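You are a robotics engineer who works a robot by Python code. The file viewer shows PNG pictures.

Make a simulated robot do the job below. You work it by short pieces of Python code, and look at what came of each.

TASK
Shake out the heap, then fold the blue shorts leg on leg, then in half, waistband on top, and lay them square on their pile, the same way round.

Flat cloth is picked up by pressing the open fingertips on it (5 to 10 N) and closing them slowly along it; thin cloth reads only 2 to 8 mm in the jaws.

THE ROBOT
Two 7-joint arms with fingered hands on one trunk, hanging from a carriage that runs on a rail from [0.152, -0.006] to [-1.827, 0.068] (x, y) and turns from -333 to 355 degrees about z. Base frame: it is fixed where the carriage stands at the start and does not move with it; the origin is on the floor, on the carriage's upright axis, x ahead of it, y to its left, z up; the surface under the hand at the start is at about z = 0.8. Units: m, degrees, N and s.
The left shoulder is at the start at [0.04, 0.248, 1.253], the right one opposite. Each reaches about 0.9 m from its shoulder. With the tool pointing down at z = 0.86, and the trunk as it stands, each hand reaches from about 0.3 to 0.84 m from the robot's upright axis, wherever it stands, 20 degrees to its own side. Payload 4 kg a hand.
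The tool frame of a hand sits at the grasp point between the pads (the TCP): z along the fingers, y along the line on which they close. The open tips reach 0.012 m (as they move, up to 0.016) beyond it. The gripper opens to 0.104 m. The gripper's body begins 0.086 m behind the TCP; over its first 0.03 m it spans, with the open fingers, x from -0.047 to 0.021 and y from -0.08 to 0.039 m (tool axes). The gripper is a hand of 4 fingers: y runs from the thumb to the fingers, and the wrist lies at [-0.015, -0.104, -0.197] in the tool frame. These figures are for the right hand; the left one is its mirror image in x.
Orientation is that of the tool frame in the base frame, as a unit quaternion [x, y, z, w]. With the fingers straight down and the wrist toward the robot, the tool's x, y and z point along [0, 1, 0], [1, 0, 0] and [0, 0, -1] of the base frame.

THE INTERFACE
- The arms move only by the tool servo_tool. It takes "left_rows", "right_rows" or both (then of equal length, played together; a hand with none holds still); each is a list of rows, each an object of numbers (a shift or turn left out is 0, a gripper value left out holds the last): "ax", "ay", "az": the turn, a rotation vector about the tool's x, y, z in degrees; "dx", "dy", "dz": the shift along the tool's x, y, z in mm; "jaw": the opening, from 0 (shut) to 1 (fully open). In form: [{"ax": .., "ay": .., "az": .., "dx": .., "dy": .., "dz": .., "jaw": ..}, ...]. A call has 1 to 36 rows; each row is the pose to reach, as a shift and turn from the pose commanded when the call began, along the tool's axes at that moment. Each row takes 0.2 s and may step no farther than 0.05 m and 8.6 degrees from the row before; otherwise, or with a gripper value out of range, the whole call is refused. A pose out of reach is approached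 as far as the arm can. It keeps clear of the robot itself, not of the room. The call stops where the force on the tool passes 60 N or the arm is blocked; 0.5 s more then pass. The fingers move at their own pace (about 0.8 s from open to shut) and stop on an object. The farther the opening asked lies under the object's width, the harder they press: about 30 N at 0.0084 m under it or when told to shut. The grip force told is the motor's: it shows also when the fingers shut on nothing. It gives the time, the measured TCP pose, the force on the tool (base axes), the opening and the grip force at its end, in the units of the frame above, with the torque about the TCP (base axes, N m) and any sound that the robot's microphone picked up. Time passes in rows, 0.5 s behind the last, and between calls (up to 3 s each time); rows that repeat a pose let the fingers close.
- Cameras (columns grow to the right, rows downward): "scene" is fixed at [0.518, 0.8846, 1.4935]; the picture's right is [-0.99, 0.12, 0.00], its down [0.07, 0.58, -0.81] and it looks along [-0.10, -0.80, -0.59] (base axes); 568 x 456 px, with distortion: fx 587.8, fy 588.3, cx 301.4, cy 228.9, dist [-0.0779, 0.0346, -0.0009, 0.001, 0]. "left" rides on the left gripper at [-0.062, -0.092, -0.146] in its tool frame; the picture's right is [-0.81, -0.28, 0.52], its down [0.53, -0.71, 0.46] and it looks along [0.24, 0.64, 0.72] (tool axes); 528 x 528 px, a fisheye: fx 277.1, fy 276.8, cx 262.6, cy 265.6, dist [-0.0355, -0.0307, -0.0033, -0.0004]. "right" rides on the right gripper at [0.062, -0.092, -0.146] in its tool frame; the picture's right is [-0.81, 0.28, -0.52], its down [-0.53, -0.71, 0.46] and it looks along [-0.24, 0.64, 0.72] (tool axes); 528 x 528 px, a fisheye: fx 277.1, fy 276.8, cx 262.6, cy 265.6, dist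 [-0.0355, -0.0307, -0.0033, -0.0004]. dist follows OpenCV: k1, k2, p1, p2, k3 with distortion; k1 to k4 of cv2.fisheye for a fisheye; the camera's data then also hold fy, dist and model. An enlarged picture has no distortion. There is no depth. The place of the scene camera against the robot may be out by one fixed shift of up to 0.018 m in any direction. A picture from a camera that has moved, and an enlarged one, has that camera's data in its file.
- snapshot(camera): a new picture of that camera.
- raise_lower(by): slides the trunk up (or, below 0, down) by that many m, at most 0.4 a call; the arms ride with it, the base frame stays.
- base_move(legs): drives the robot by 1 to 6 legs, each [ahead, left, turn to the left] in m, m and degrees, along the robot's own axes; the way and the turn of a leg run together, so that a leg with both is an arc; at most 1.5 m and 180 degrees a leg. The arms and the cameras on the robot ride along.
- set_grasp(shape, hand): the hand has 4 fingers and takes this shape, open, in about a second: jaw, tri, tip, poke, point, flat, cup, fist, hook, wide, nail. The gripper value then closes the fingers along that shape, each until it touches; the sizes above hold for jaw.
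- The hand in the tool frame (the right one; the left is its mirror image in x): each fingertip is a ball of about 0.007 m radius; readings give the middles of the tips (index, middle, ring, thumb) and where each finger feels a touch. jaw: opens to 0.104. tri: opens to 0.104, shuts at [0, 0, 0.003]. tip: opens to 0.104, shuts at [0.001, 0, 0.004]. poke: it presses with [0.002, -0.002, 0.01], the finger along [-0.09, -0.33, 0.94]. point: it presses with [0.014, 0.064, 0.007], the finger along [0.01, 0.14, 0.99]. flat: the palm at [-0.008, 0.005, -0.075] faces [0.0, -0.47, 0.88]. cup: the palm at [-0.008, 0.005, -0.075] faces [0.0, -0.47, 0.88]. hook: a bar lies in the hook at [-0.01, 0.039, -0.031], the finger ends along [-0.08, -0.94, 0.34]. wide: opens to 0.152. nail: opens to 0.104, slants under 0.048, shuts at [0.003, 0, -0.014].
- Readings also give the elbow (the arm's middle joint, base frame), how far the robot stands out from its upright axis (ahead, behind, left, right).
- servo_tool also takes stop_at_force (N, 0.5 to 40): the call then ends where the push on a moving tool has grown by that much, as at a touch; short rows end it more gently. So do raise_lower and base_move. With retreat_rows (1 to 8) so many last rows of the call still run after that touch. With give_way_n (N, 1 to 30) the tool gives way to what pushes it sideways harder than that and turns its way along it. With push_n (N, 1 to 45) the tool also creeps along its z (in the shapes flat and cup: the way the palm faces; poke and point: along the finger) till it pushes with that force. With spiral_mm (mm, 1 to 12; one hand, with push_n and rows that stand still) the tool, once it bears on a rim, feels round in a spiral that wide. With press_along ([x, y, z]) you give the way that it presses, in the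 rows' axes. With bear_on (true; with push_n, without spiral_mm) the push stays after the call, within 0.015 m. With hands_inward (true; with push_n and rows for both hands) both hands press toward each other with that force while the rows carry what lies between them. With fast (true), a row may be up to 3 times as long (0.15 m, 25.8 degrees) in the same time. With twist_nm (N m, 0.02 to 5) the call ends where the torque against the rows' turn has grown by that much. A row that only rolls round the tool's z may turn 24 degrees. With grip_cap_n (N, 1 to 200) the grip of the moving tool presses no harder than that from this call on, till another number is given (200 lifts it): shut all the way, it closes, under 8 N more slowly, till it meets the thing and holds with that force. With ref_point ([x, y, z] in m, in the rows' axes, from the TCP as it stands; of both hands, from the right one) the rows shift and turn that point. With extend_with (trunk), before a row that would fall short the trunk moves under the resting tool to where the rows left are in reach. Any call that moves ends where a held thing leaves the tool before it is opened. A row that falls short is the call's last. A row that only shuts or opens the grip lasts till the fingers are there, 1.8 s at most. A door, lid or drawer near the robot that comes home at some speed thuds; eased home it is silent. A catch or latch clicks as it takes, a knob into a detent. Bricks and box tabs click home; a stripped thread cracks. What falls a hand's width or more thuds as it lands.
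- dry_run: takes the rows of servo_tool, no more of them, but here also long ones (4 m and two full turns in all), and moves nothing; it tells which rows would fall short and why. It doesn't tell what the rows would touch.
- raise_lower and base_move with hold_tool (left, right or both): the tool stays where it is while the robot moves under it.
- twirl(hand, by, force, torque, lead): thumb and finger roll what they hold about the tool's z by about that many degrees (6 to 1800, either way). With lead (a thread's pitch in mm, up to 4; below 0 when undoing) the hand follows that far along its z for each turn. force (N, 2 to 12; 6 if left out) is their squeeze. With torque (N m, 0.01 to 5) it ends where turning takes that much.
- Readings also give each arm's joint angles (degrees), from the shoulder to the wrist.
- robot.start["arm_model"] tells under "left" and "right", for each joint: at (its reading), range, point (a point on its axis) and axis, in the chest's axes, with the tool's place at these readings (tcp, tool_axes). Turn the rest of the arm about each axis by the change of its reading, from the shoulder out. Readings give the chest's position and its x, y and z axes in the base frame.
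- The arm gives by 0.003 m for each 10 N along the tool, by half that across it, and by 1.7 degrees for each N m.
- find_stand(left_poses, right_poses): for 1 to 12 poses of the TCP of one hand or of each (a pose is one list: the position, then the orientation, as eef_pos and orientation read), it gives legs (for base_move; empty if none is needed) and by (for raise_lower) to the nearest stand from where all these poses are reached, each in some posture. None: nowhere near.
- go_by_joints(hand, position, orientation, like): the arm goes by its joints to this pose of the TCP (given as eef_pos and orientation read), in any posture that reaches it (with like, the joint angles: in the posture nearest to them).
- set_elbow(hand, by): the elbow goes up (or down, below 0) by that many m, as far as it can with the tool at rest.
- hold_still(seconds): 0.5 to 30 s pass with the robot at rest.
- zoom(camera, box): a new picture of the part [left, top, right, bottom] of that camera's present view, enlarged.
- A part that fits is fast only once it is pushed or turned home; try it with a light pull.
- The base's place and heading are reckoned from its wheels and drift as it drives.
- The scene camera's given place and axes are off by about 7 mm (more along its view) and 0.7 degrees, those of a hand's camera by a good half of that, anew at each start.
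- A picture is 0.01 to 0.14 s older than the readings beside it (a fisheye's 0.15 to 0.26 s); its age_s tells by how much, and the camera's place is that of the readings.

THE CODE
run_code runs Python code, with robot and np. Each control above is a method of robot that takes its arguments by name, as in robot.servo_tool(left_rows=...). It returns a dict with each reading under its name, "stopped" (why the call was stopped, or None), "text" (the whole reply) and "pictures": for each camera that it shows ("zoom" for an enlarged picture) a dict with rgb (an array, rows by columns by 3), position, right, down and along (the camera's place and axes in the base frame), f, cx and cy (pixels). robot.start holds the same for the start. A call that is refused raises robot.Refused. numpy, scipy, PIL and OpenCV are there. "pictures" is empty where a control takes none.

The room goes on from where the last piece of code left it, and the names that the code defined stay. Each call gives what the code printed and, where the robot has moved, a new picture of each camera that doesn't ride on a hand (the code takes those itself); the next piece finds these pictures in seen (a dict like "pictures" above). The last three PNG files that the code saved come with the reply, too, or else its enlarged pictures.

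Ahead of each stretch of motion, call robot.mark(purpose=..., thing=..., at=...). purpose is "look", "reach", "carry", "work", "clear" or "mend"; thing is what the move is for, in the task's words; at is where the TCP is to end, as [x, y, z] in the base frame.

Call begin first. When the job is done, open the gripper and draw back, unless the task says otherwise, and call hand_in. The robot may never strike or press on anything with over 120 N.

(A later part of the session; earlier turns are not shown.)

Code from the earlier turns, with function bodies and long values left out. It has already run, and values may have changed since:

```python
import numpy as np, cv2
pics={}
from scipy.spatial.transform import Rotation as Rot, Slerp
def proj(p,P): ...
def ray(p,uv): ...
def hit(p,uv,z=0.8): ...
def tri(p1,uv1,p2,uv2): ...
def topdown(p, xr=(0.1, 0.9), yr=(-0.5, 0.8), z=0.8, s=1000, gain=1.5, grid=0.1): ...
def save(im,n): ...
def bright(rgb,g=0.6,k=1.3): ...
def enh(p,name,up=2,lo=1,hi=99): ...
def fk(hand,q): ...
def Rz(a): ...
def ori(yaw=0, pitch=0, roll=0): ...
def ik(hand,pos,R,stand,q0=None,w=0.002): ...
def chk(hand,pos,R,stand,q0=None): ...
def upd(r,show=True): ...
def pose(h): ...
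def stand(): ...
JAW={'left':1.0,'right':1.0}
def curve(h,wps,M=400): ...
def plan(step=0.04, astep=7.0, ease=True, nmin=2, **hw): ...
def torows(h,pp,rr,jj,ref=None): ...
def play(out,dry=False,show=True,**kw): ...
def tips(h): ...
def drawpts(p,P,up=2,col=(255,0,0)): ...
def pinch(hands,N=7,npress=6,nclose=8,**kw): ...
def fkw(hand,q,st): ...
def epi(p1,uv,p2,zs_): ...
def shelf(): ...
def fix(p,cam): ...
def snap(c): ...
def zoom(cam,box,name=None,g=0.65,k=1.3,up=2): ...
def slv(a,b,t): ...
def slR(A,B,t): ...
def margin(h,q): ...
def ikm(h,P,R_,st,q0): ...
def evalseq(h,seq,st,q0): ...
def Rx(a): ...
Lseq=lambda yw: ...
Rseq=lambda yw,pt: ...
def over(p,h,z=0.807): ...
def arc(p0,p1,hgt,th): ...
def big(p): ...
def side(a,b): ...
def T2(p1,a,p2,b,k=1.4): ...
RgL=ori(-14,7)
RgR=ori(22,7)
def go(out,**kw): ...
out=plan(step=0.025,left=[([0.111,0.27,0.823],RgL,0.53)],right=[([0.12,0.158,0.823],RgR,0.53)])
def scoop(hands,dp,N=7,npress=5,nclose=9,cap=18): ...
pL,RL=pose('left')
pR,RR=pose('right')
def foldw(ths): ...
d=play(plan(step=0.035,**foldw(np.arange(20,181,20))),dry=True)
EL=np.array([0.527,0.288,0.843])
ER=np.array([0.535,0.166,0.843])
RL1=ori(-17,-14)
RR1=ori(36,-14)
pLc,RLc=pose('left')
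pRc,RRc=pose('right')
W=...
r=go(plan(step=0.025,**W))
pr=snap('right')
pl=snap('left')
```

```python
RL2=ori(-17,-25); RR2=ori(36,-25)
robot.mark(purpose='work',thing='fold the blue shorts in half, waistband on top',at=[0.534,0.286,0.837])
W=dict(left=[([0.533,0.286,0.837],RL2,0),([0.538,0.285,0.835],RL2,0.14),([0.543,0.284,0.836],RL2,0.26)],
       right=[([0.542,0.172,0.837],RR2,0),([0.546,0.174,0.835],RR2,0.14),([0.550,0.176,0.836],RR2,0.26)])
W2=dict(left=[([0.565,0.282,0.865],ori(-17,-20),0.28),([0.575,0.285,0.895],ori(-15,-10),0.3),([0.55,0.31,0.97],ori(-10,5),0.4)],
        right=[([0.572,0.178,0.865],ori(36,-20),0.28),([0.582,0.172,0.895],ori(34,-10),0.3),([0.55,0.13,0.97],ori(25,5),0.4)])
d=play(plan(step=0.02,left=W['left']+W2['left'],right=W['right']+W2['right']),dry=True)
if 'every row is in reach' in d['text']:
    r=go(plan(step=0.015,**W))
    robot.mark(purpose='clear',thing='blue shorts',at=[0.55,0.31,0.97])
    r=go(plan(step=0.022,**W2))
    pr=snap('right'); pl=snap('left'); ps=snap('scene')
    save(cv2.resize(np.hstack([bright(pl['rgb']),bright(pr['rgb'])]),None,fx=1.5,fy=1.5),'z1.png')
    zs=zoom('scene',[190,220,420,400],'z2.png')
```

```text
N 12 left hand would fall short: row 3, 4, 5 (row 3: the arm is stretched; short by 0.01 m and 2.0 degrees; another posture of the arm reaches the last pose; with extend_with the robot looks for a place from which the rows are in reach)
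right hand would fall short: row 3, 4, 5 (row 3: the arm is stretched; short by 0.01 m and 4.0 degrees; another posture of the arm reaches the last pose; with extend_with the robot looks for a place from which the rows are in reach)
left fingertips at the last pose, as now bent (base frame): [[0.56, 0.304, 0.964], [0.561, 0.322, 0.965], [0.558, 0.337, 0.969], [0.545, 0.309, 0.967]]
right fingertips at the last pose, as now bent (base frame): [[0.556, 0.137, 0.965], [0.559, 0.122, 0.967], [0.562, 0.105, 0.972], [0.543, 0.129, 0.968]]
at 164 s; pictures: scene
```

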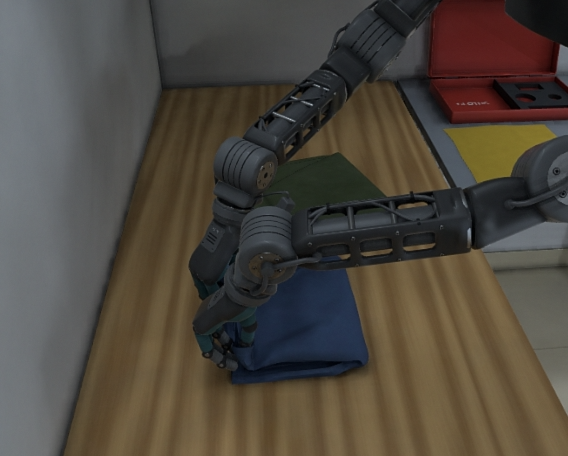

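```python
RL2=ori(-15,-17); RR2=ori(36,-17)
W=dict(left=[([0.533,0.286,0.837],RL2,0),([0.538,0.285,0.835],RL2,0.14),([0.543,0.284,0.837],RL2,0.26)],
       right=[([0.542,0.172,0.837],RR2,0),([0.546,0.174,0.835],RR2,0.14),([0.550,0.176,0.837],RR2,0.26)])
W2=dict(left=[([0.563,0.282,0.862],ori(-15,-14),0.28),([0.578,0.285,0.89],ori(-14,-7),0.3),([0.55,0.31,0.97],ori(-10,5),0.4)],
        right=[([0.57,0.178,0.862],ori(36,-14),0.28),([0.584,0.172,0.89],ori(34,-7),0.3),([0.55,0.13,0.97],ori(25,5),0.4)])
d=play(plan(step=0.02,left=W['left']+W2['left'],right=W['right']+W2['right']),dry=True)
if 'every row is in reach' in d['text']:
    r=go(plan(step=0.015,**W))
    robot.mark(purpose='clear',thing='blue shorts',at=[0.55,0.31,0.97])
    r=go(plan(step=0.022,**W2))
    pr=snap('right'); pl=snap('left'); ps=snap('scene')
    save(cv2.resize(np.hstack([bright(pl['rgb']),bright(pr['rgb'])]),None,fx=1.5,fy=1.5),'z1.png')
    zs=zoom('scene',[190,220,420,400],'z2.png')
```

```text
N 11 every row is in reach
left fingertips at the last pose, as now bent (base frame): [[0.56, 0.304, 0.964], [0.561, 0.322, 0.965], [0.558, 0.337, 0.969], [0.545, 0.309, 0.967]]
right fingertips at the last pose, as now bent (base frame): [[0.556, 0.137, 0.965], [0.559, 0.122, 0.967], [0.562, 0.105, 0.972], [0.543, 0.129, 0.968]]
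N 3 every row is in reach
left fingertips at the last pose, as now bent (base frame): [[0.55, 0.278, 0.827], [0.553, 0.296, 0.829], [0.553, 0.311, 0.834], [0.537, 0.284, 0.836]]
right fingertips at the last pose, as now bent (base frame): [[0.553, 0.183, 0.828], [0.559, 0.169, 0.831], [0.567, 0.154, 0.837], [0.543, 0.173, 0.836]]
t 165.0 stopped: None base [-0.0689, 0.002, 15.0] chest z 1.3487
  left [0.5425, 0.285, 0.8357] F [0.0, -1.1, 0.5] w 0.026 g 0.1 q [54, 1, -43, 27, 40, -55, -14] elb [0.18, 0.31, 1.17]
  right [0.549, 0.1733, 0.8358] F [0.0, -0.1, 0.6] w 0.0303 g 0.9 q [55, -12, -48, 20, 31, -53, 8] elb [0.27, -0.07, 1.18]
N 9 every row is in reach
left fingertips at the last pose, as now bent (base frame): [[0.57, 0.301, 0.967], [0.573, 0.318, 0.967], [0.575, 0.334, 0.971], [0.526, 0.315, 0.964]]
right fingertips at the last pose, as now bent (base frame): [[0.567, 0.145, 0.968], [0.573, 0.129, 0.968], [0.58, 0.114, 0.972], [0.526, 0.119, 0.965]]
t 167.3 stopped: None base [-0.0689, 0.002, 15.0] chest z 1.3491
  left [0.5521, 0.3125, 0.9691] F [-0.2, -0.1, 1.1] w 0.0403 g 0.0 q [39, 20, -36, 76, 35, -58, 2] elb [0.09, 0.4, 1.12]
  right [0.5503, 0.1306, 0.9704] F [1.5, -0.3, 0.1] w 0.0412 g 0.1 q [50, 22, -65, 85, 21, -64, 51] elb [0.3, -0.25, 1.15]
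at 167 s; pictures: scene, z1.png, z2.png
```

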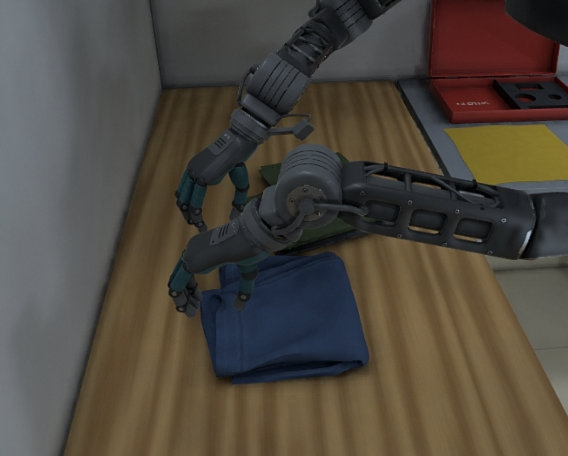

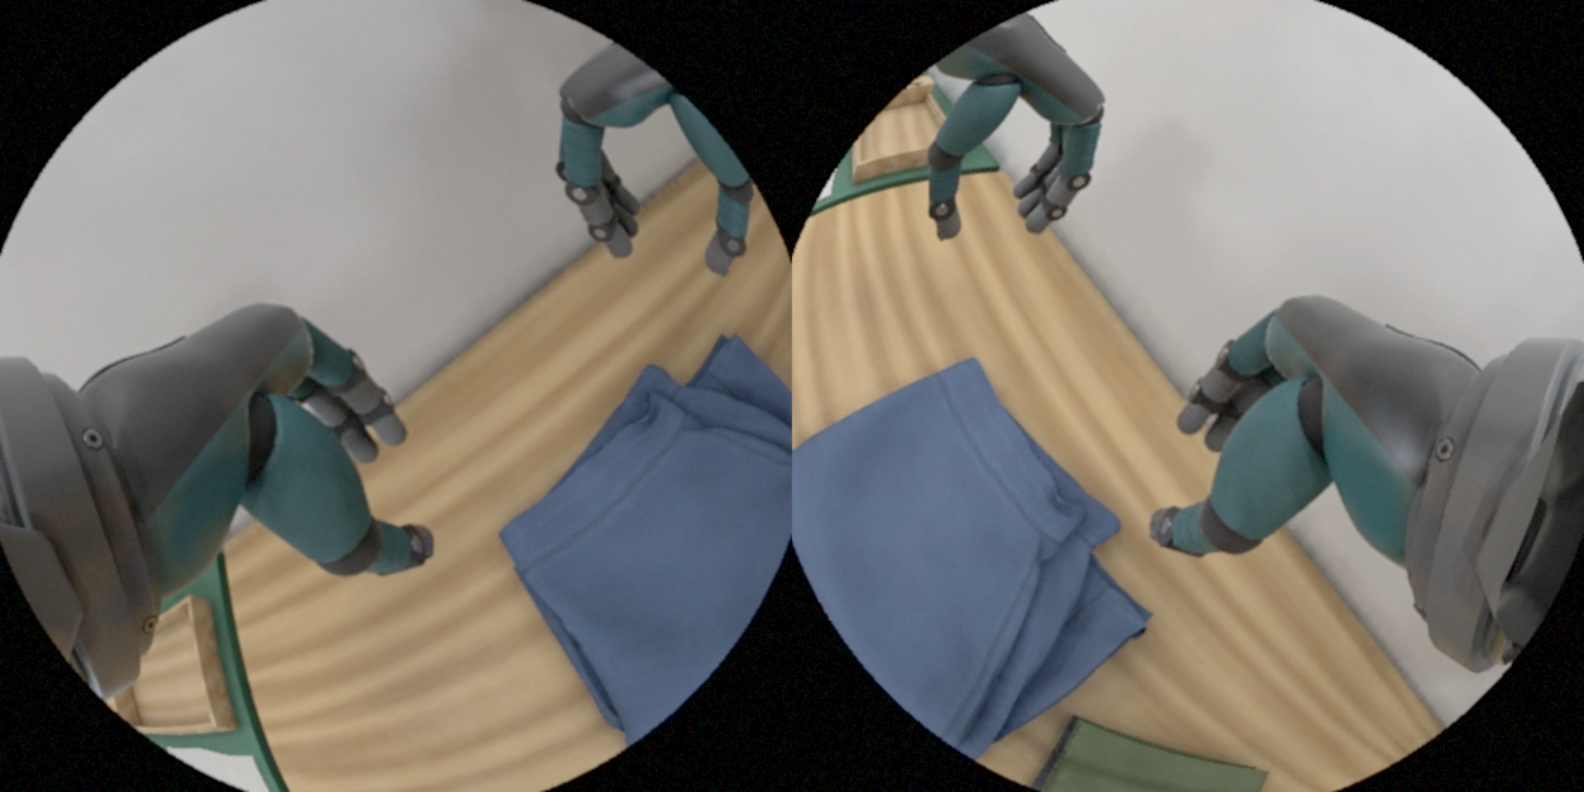

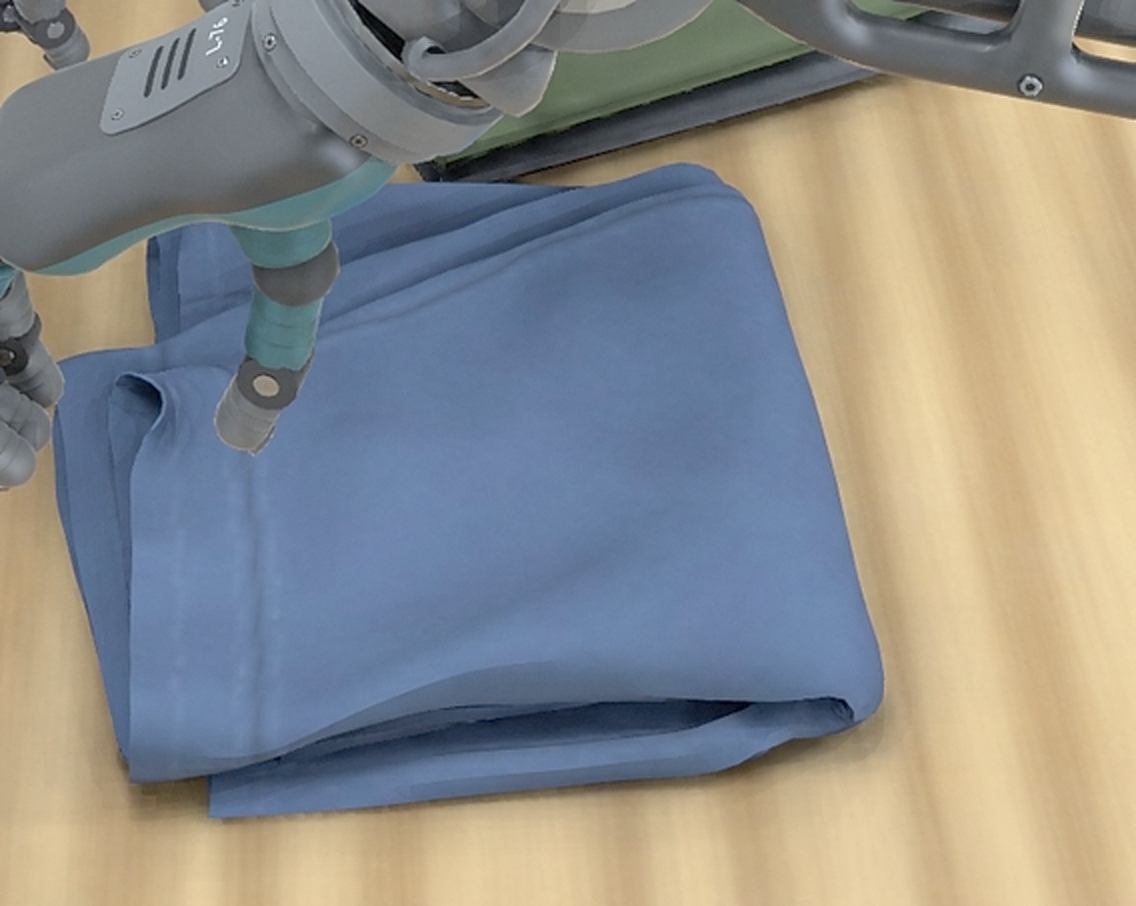

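```python
zrA=zoom('right',[0,220,280,528],None); zlA=zoom('left',[300,200,528,500],None)
kw=dict(xr=(0.25,0.65),yr=(-0.05,0.38),z=0.825,s=1200,gain=1.8,grid=0.05)
save(np.hstack([topdown(zs,**kw),topdown(zrA,**kw),topdown(zlA,**kw)]),'z3.png')
print('waist L',tri(zs,(131/2,780/2),pl,(500/1.5,533/1.5)),tri(zs,(131/2,780/2),pr,(973/1.5-528,358/1.5)))
print('waist R low',tri(zs,(60/2,365/2),pr,(1120/1.5-528,527/1.5)),tri(pl,(652/1.5,365/1.5),pr,(1120/1.5-528,527/1.5)))
print('waist R top',tri(zs,(120/2,377/2),pr,(1085/1.5-528,515/1.5)))
zf=zoom('scene',[330,330,390,385],'z1.png')
zf2=zoom('scene',[290,235,370,300],'z2.png')
print(hit(zs,[(880/2,690/2),(830/2,470/2),(755/2,215/2),(690/2,165/2)],0.825))
print(hit(zs,[(850/2,728/2),(730/2,770/2),(210/2,817/2)],0.805))
```

```text
waist L (array([0.56702388, 0.30987862, 0.81956821]), np.float64(0.0006665795666389682)) (array([0.57105462, 0.30874376, 0.82108729]), np.float64(0.008237466360016028))
waist R low (array([0.5918801 , 0.12353975, 0.82015889]), np.float64(0.000833615502294943)) (array([0.59426634, 0.12321035, 0.81114697]), np.float64(0.00564390175948941))
waist R top (array([0.56905893, 0.14750164, 0.83311727]), np.float64(0.0013113400112976501))
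[[0.34065166 0.30657517 0.825     ]
 [0.33708785 0.21148297 0.825     ]
 [0.33831844 0.07727193 0.825     ]
 [0.35740028 0.04506128 0.825     ]]
[[0.34801139 0.30328965 0.805     ]
 [0.38758697 0.31509615 0.805     ]
 [0.54509861 0.31418372 0.805     ]]
at 167 s; pictures: z3.png, z1.png, z2.png
```

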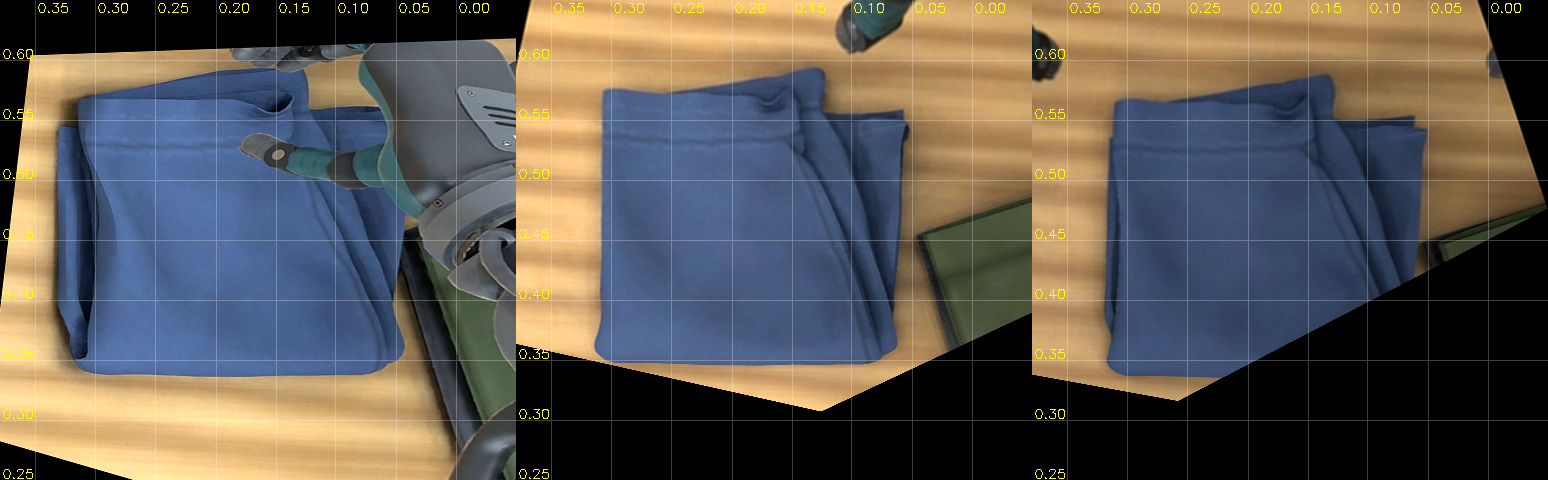

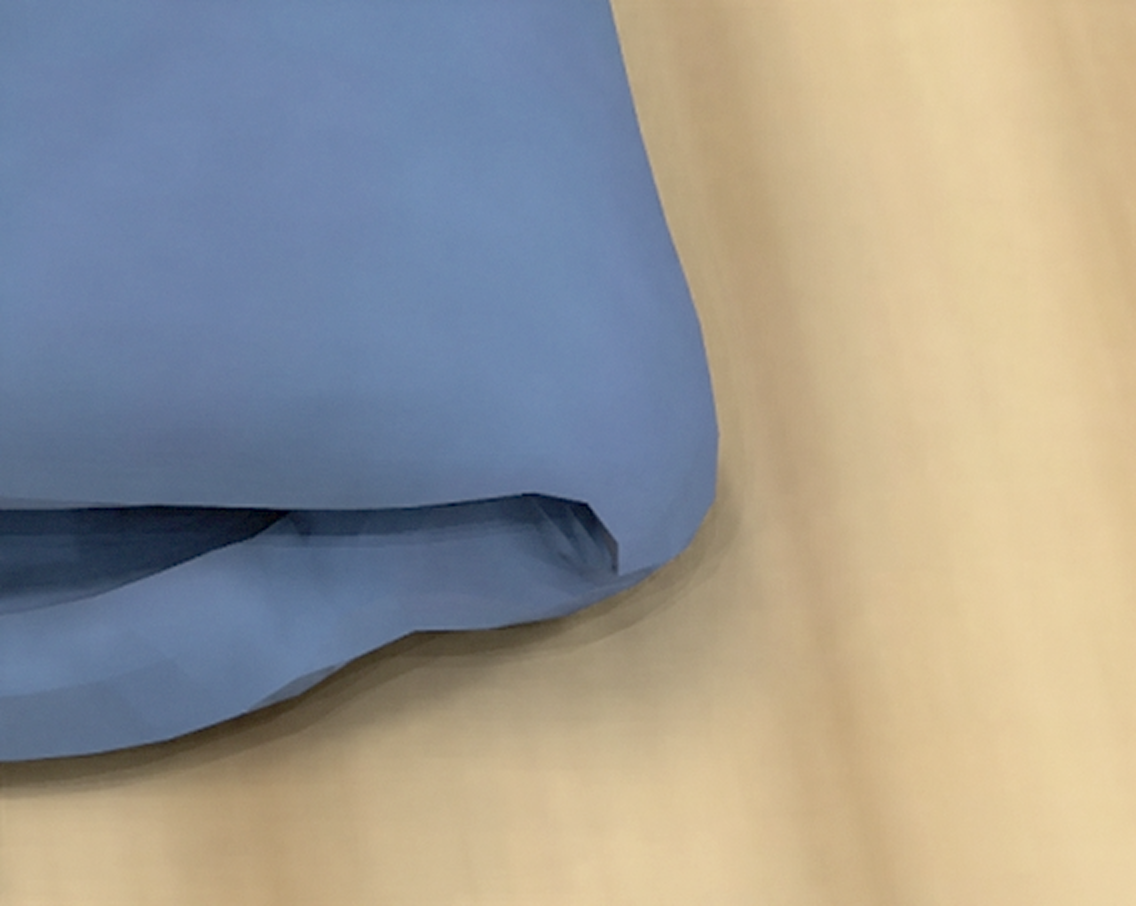

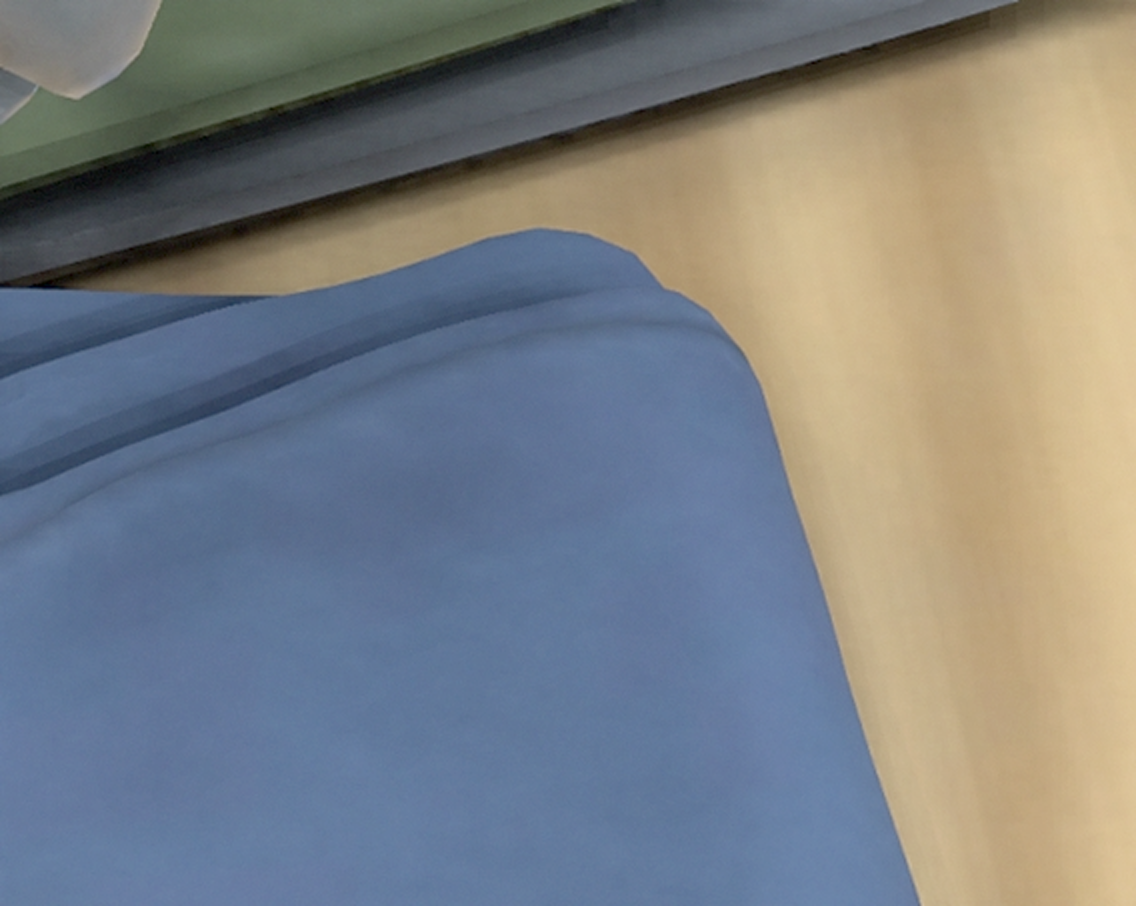

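```python
ps0=fix(pics['scene'],'scene')
print('box',np.round(hit(ps,[(450,123),(430,88)],0.8),2),'side table corner',np.round(hit(ps,[(458,195)],0.8),2))
HP=18.0; A=np.array([np.cos(np.radians(HP)),np.sin(np.radians(HP)),0]); B=np.array([A[1],-A[0],0]); O=np.array([0.2,-0.056,0])
def onpile(a,b,z): return O+a*A+b*B+np.array([0,0,z])
bl,br=0.012+0.045,0.012+0.2
LS=[([0.365,0.265,0.815],ori(-8,10)),([0.365,0.265,0.815],ori(-8,28)),([0.5,0.265,1.07],ori(-8,20)),(onpile(0.27,bl,1.08),ori(10,20)),(onpile(0.04,bl,0.855),ori(10,38))]
RS=[([0.365,0.11,0.815],ori(12,10)),([0.365,0.11,0.815],ori(12,28)),([0.5,0.11,1.07],ori(12,20)),(onpile(0.27,br,1.08),ori(30,20)),(onpile(0.04,br,0.855),ori(30,38))]
print(np.round(LS[-1][0],3),np.round(RS[-1][0],3))
for st in [(-0.2,0,1.35),(-0.2,-8,1.35),(-0.15,0,1.35),(-0.25,0,1.3),(-0.2,8,1.35)]:
    print(st); print('  L',evalseq('left',LS,st,[30,30,-40,90,40,-60,0])); print('  R',evalseq('right',RS,st,[30,10,-60,90,0,-70,60]))
```

```text
box [[-0.06 -0.5   0.8 ]
 [-0.08 -0.74  0.8 ]] side table corner [[ 0.04 -0.15  0.8 ]]
[ 0.256 -0.098  0.855] [ 0.304 -0.245  0.855]
(-0.2, 0, 1.35)
  L (18, 0.0, [[15, 39, -41, 87, 12, -34, 39], [2, 32, -29, 86, -27, -16, 63], [41, 42, -41, 91, 30, -48, 31], [66, 8, -78, 77, 9, -80, 80], [14, -5, -72, 70, -64, -77, 98]])
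  R (24, 0.0, [[40, 1, -77, 60, -6, -50, 71], [30, 1, -73, 61, -41, -45, 91], [65, 3, -74, 66, 14, -57, 62], [48, 34, -43, 79, 56, -44, -4], [6, 55, -49, 92, 54, 17, -7]])
(-0.2, -8, 1.35)
  L (23, 0.0, [[7, 50, -38, 93, 6, -33, 54], [-10, 34, -17, 91, -32, -16, 68], [30, 54, -32, 99, 30, -48, 36], [59, 17, -69, 86, 4, -85, 78], [12, 0, -67, 75, -65, -81, 98]])
  R (13, 0.0, [[42, -10, -81, 49, -3, -44, 69], [33, -7, -79, 51, -42, -40, 93], [71, -9, -82, 54, 21, -50, 62], [59, 25, -55, 68, 63, -40, -8], [13, 46, -50, 87, 18, 12, 24]])
(-0.15, 0, 1.35)
  L (19, 0.0, [[10, 47, -45, 96, 5, -35, 52], [-5, 38, -31, 94, -40, -19, 79], [40, 53, -47, 103, 28, -48, 42], [63, 11, -77, 89, 6, -88, 81], [5, -4, -70, 75, -73, -78, 96]])
  R (27, 0.0, [[33, 4, -75, 71, -11, -56, 71], [24, 4, -72, 70, -45, -50, 88], [62, 7, -75, 80, 11, -65, 65], [42, 40, -41, 93, 52, -45, 4], [-10, 55, -36, 99, 49, 16, -8]])
(-0.25, 0, 1.3)
  L (18, 0.0, [[22, 37, -39, 85, 20, -39, 31], [12, 36, -34, 86, -12, -21, 55], [56, 40, -50, 81, 38, -48, 28], [76, 4, -80, 65, 19, -75, 77], [21, -5, -70, 73, -58, -77, 91]])
  R (22, 0.0, [[48, 0, -78, 58, 5, -50, 67], [38, 2, -74, 62, -30, -45, 85], [76, -1, -79, 53, 27, -51, 57], [62, 30, -49, 66, 65, -45, -10], [10, 55, -43, 93, 42, 8, 8]])
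(-0.2, 8, 1.35)
  L (13, 0.0, [[25, 32, -50, 80, 16, -33, 33], [13, 29, -40, 79, -23, -14, 59], [49, 31, -48, 82, 31, -47, 25], [70, -3, -82, 67, 12, -74, 79], [16, -10, -77, 64, -64, -73, 98]])
  R (32, 0.0, [[35, 9, -70, 70, -9, -54, 72], [26, 9, -68, 69, -42, -49, 90], [55, 11, -60, 77, 6, -63, 56], [34, 39, -25, 88, 52, -49, -4], [-22, 45, -13, 96, 7, 13, 29]])
at 167 s; pictures: none, as the robot has not moved
```

```python
robot.mark(purpose='reach',thing='folded blue shorts, at the fold',at=[0.365,0.265,0.87])
r=upd(robot.base_move(legs=[[-0.125,0.0385,0],[0,0,-15]]))
pr=snap('right'); pl=snap('left'); ps=snap('scene')
zrP=zoom('right',[60,330,528,528],'z1.png')
kw=dict(xr=(0.12,0.65),yr=(-0.38,0.38),z=0.828,s=1000,gain=1.8,grid=0.05)
save(np.hstack([topdown(zrP,**kw),topdown(ps0,**kw)]),'z3.png')
save(cv2.resize(np.hstack([bright(pl['rgb']),bright(pr['rgb'])]),None,fx=1.5,fy=1.5),'z2.png')
```

```text
t 169.7 stopped: None base [-0.2027, 0.001, 0.5] chest z 1.3474
  left [0.4764, 0.1497, 0.9704] F [-0.5, 0.3, 0.8] w 0.0403 g 0.1 q [40, 20, -36, 76, 35, -58, 2] elb [0.05, 0.35, 1.13]
  right [0.4291, -0.0255, 0.9702] F [0.0, -0.9, 0.0] w 0.0413 g 0.1 q [50, 22, -65, 85, 22, -64, 51] elb [0.09, -0.33, 1.16]
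at 170 s; pictures: scene, z1.png, z3.png, z2.png
```

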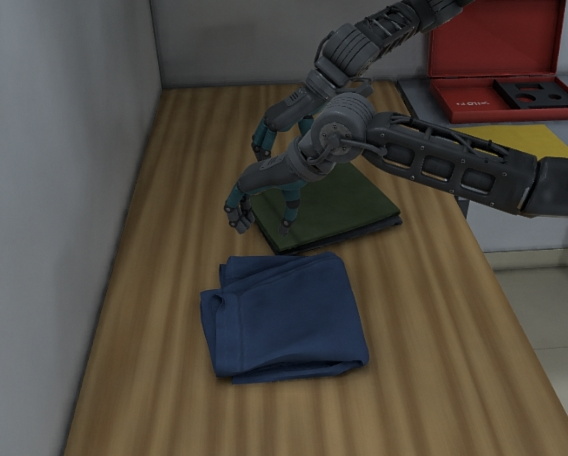

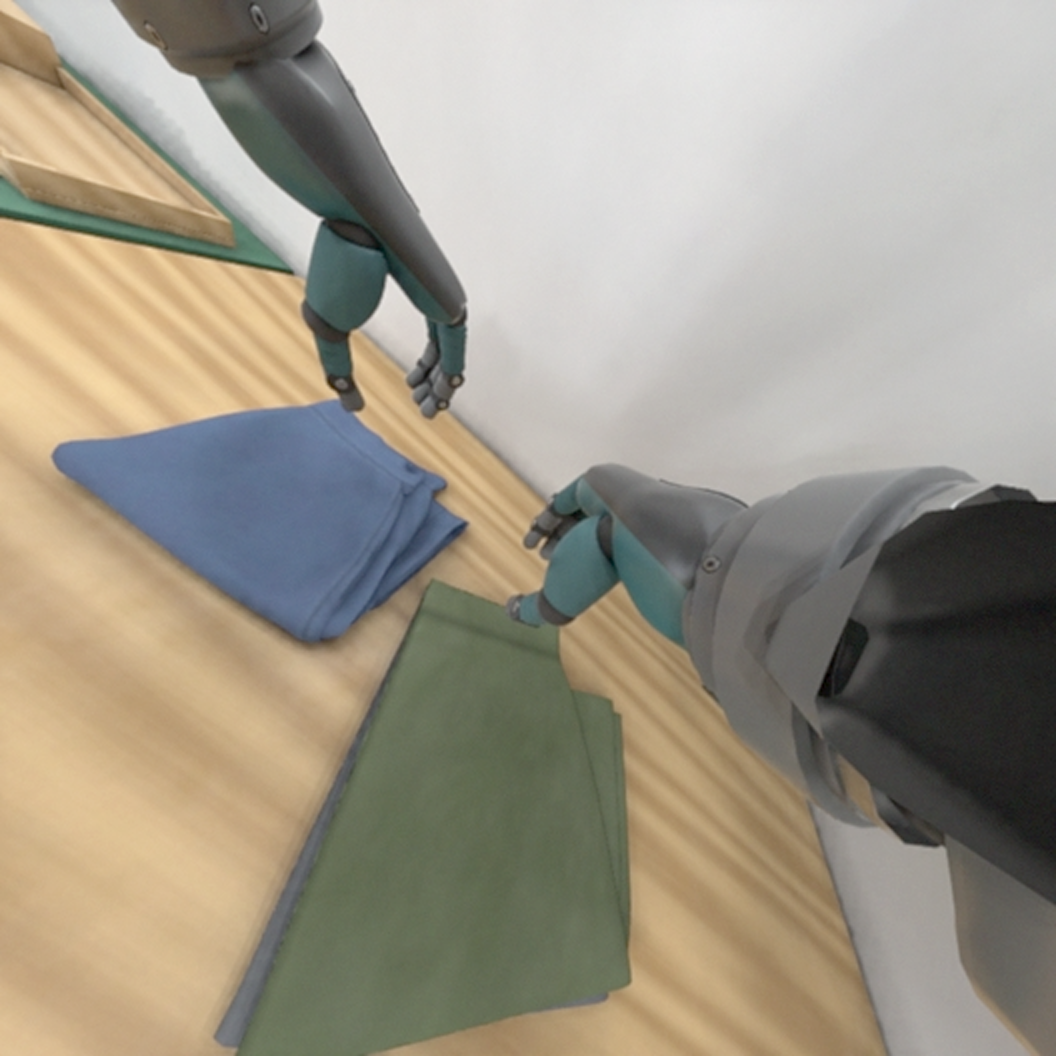

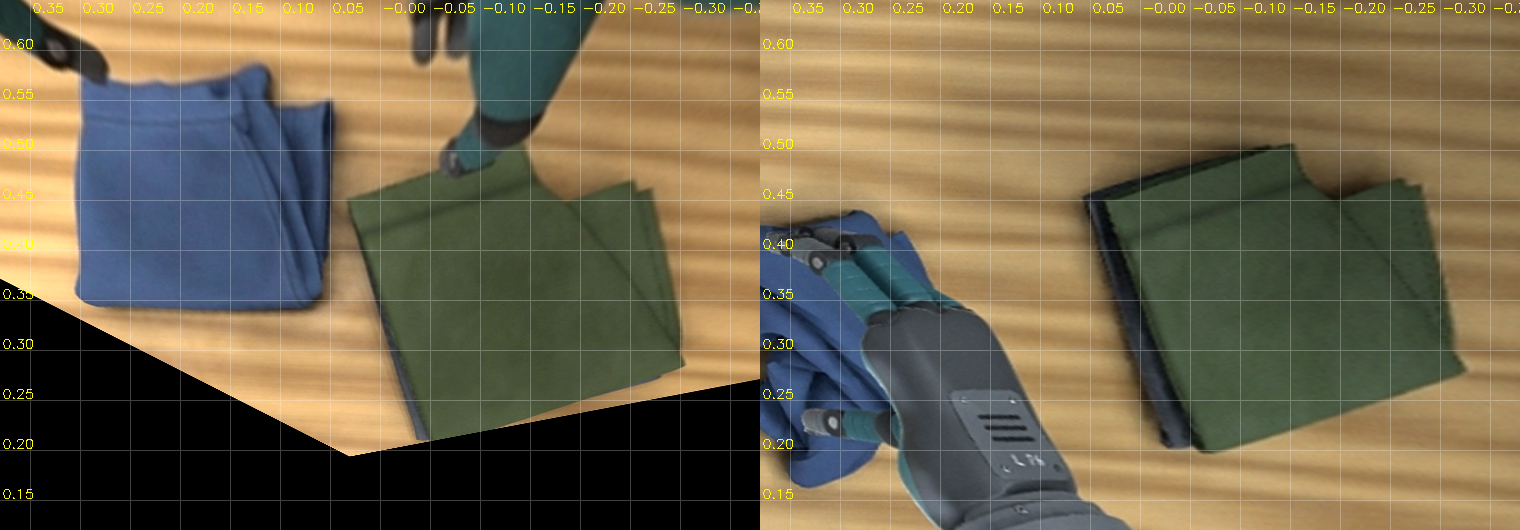

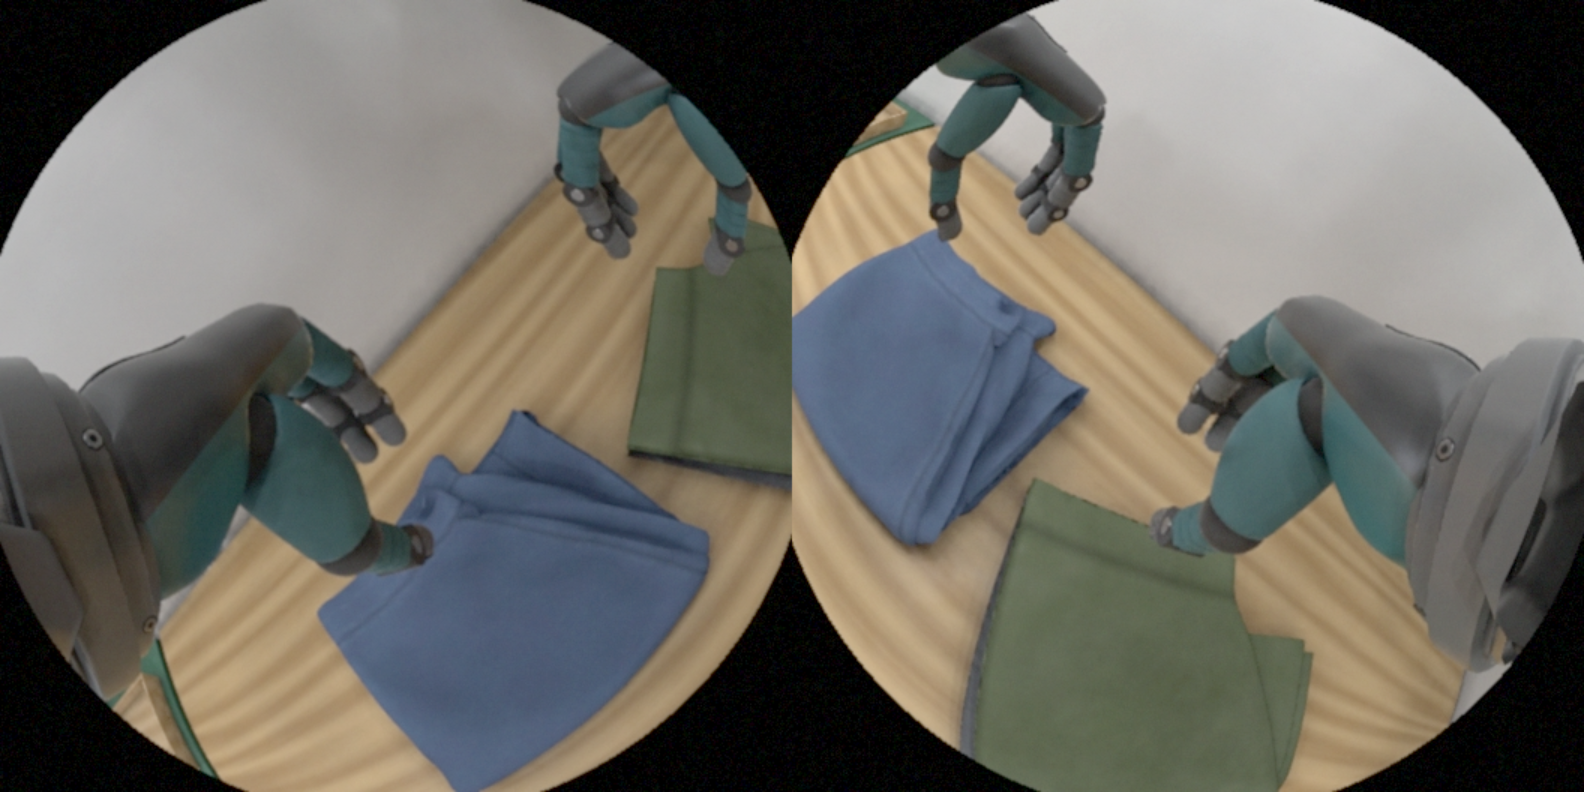

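```python
print('P3',tri(ps0,(340,153),zrP,(631/2,983/2)),'P1',tri(ps,(280,250),zrP,(433/2,579/2)),'P4',tri(ps,(400,211),zrP,(236/2,1052/2)))
RgL=ori(-8,10); RgR=ori(12,10)
robot.mark(purpose='reach',thing='folded blue shorts, at the fold',at=[0.363,0.264,0.87])
out=plan(left=[([0.40,0.235,0.93],ori(-14,8),0.55),([0.362,0.264,0.872],RgL,0.62)],
         right=[([0.385,0.075,0.93],ori(12,8),0.55),([0.362,0.118,0.872],RgR,0.62)])
r=go(out)
if r:
    zl=zoom('left',[200,230,400,430]); save(over(zl,'left',0.815),'z1.png')
    zr=zoom('right',[130,230,330,430]); save(over(zr,'right',0.815),'z2.png')
    zs=zoom('scene',[280,230,450,390]); T=np.vstack([tips('left'),tips('right')]); Tg=T.copy(); Tg[:,2]=[0.835,0.835,0.835,0.807]*2; save(drawpts(zs,np.vstack([T,Tg])),'z3.png')
```

```text
P3 (array([ 0.28531398, -0.2756443 ,  0.85313933]), np.float64(0.0033706163839192895)) P1 (array([0.44920838, 0.03077874, 0.82770388]), np.float64(0.002174456391062463)) P4 (array([ 0.20774231, -0.047578  ,  0.83952232]), np.float64(0.011109285938237618))
N 7 every row is in reach
left fingertips at the last pose, as now bent (base frame): [[0.389, 0.254, 0.873], [0.392, 0.271, 0.873], [0.393, 0.287, 0.877], [0.335, 0.269, 0.864]]
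right fingertips at the last pose, as now bent (base frame): [[0.389, 0.13, 0.872], [0.392, 0.113, 0.872], [0.395, 0.097, 0.876], [0.335, 0.112, 0.864]]
t 171.5 stopped: None base [-0.2027, 0.0011, 0.5] chest z 1.3478
  left [0.3624, 0.2659, 0.8707] F [0.6, -0.6, 0.5] w 0.0645 g 0.2 q [8, 34, -25, 96, 17, -44, 23] elb [-0.1, 0.43, 1.08]
  right [0.362, 0.1174, 0.8709] F [-0.5, 0.4, 0.0] w 0.0626 g 0.0 q [42, 4, -75, 71, -2, -59, 67] elb [0.06, -0.23, 1.11]
at 171 s; pictures: scene, z1.png, z2.png, z3.png
```

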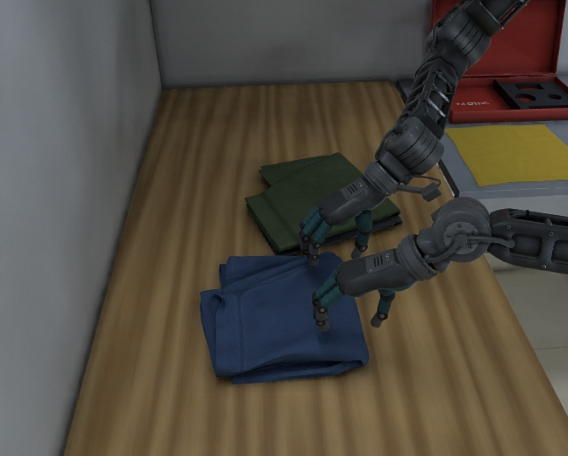

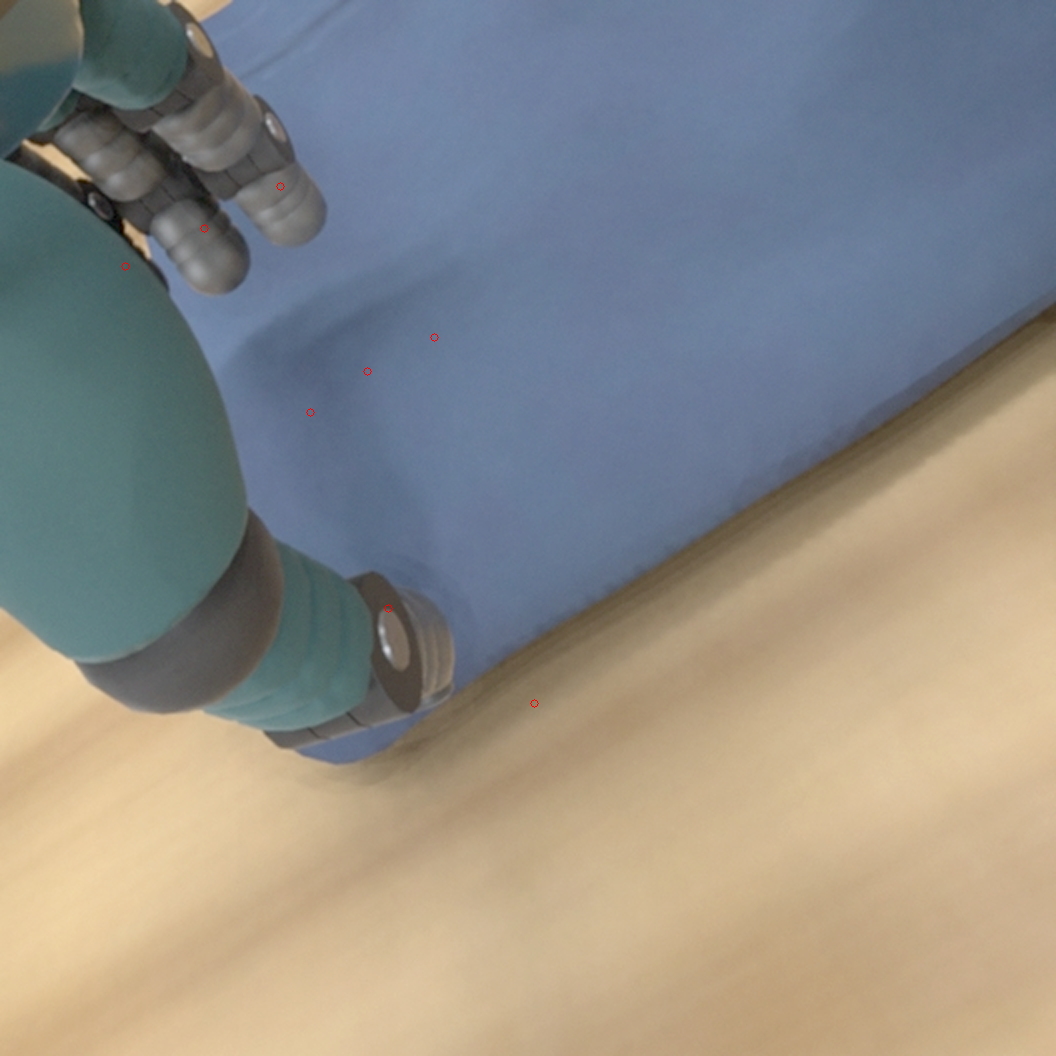

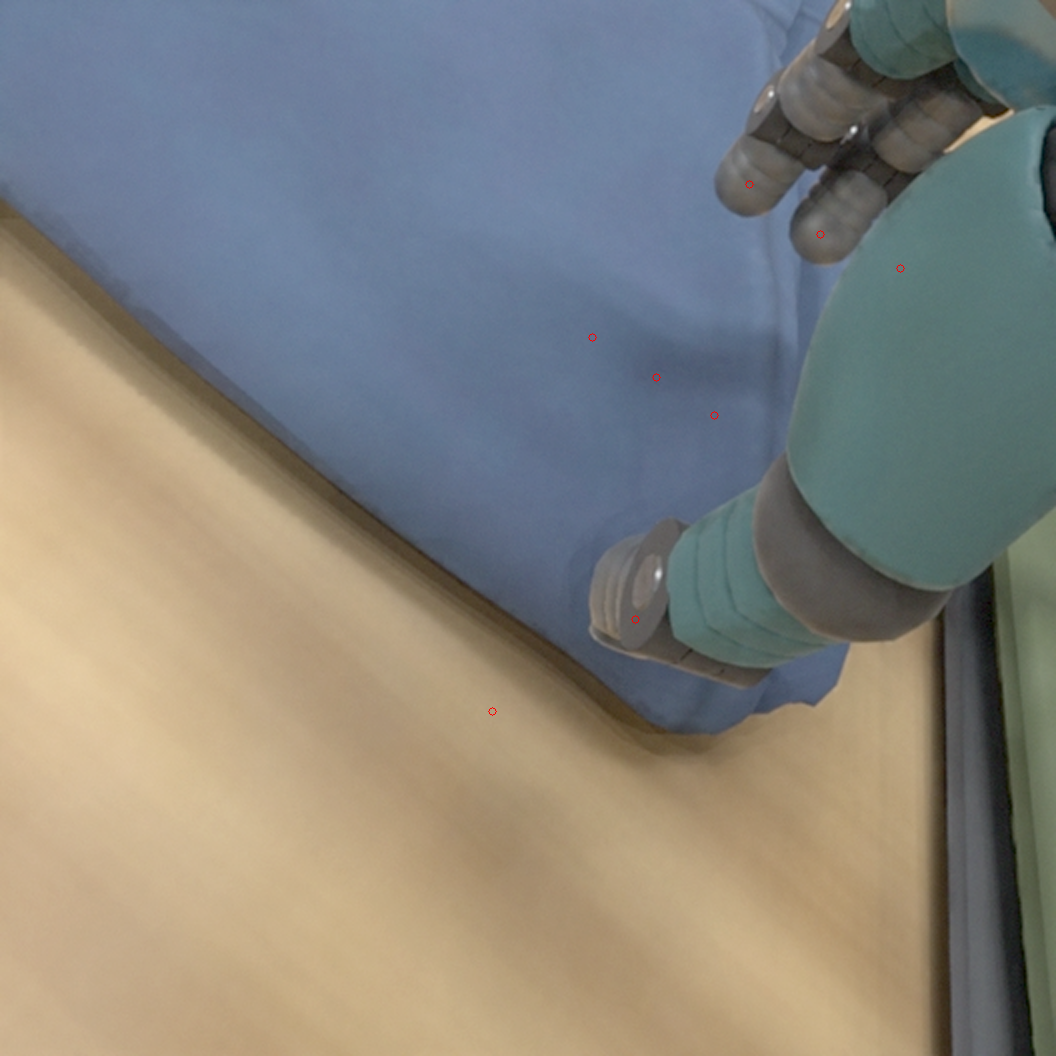

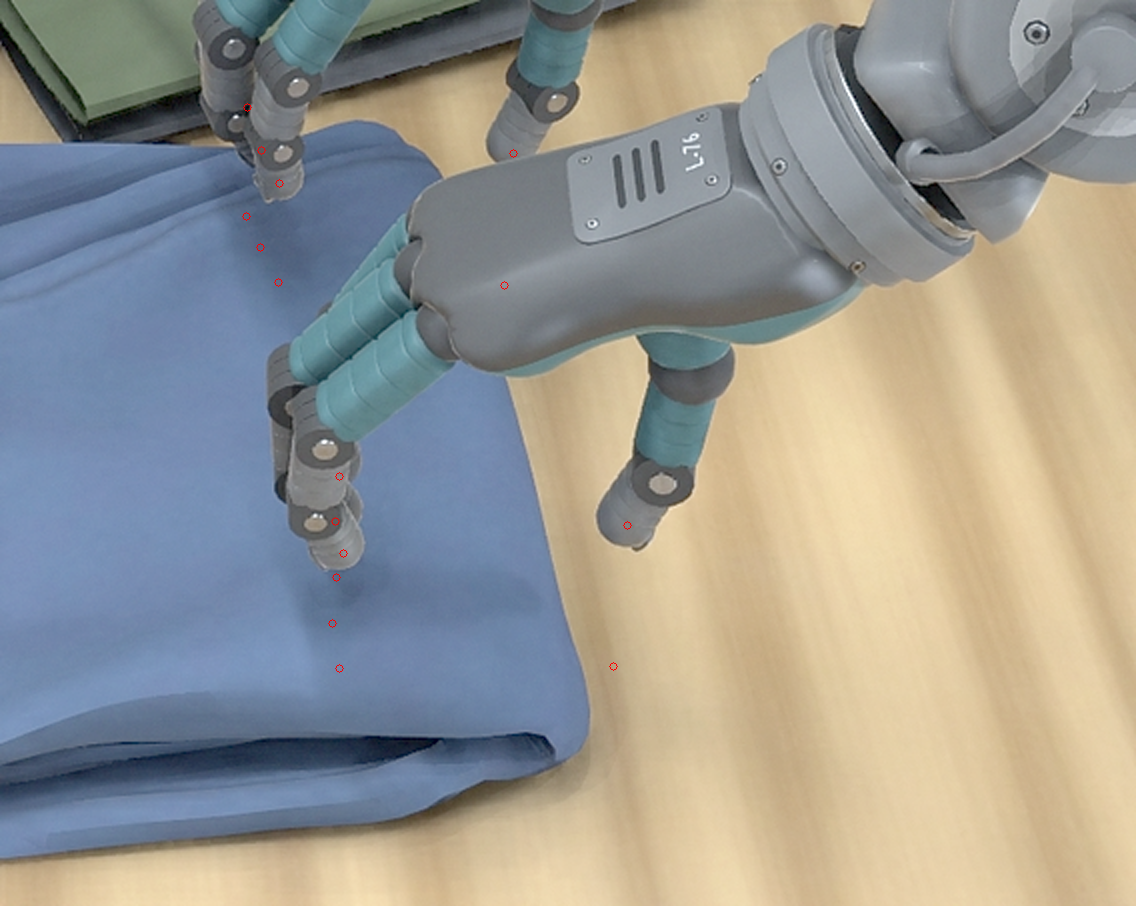

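```python
RgL=ori(-8,11); RgR=ori(12,11)
robot.mark(purpose='reach',thing='folded blue shorts, at the fold',at=[0.365,0.264,0.817])
r=go(plan(step=0.022,left=[([0.364,0.264,0.825],RgL,0.62)],right=[([0.365,0.118,0.825],RgR,0.62)]))
r=scoop(['left','right'],17,N=7,npress=5,nclose=11,cap=22)
print(r['left_fingertips'],r['right_fingertips'])
zl=zoom('left',[200,230,400,430],'z1.png')
zr=zoom('right',[130,230,330,430],'z2.png')
zs=zoom('scene',[190,220,450,400],'z3.png')
```

```text
N 4 every row is in reach
left fingertips at the last pose, as now bent (base frame): [[0.401, 0.251, 0.83], [0.404, 0.267, 0.83], [0.405, 0.284, 0.834], [0.325, 0.267, 0.815]]
right fingertips at the last pose, as now bent (base frame): [[0.402, 0.133, 0.829], [0.406, 0.116, 0.829], [0.408, 0.1, 0.833], [0.327, 0.11, 0.815]]
t 172.7 stopped: None base [-0.2027, 0.0011, 0.5] chest z 1.3478
  left [0.364, 0.2609, 0.8251] F [-0.8, 0.2, -0.2] w 0.0645 g 0.0 q [8, 30, -26, 89, 13, -37, 23] elb [-0.1, 0.41, 1.07]
  right [0.3644, 0.119, 0.8255] F [0.2, 0.3, 0.3] w 0.0627 g 0.0 q [39, 0, -76, 62, -7, -51, 71] elb [0.05, -0.21, 1.1]
t 176.6 stopped: None base [-0.2027, 0.0011, 0.5] chest z 1.3479
  left [0.3677, 0.2601, 0.816] F [-1.1, 0.1, 7.3] w 0.0168 g 21.8 q [-2, 22, -18, 85, -2, -13, 25] elb [-0.14, 0.37, 1.05]
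  right [0.3683, 0.1239, 0.813] F [-0.4, 1.2, 7.8] w 0.0163 g 22.1 q [34, 0, -78, 58, -39, -46, 95] elb [0.03, -0.21, 1.09]
[[-0.0062, 0.0182, 0.0049], [0.0109, 0.017, 0.0021], [0.028, 0.0142, 0.0007], [-0.0017, -0.005, -0.0008]] [[0.0062, 0.0165, 0.0045], [-0.0115, 0.0158, 0.0032], [-0.0278, 0.0152, 0.0013], [0.0022, -0.0041, -0.0003]]
at 177 s; pictures: scene, z1.png, z2.png, z3.png
```

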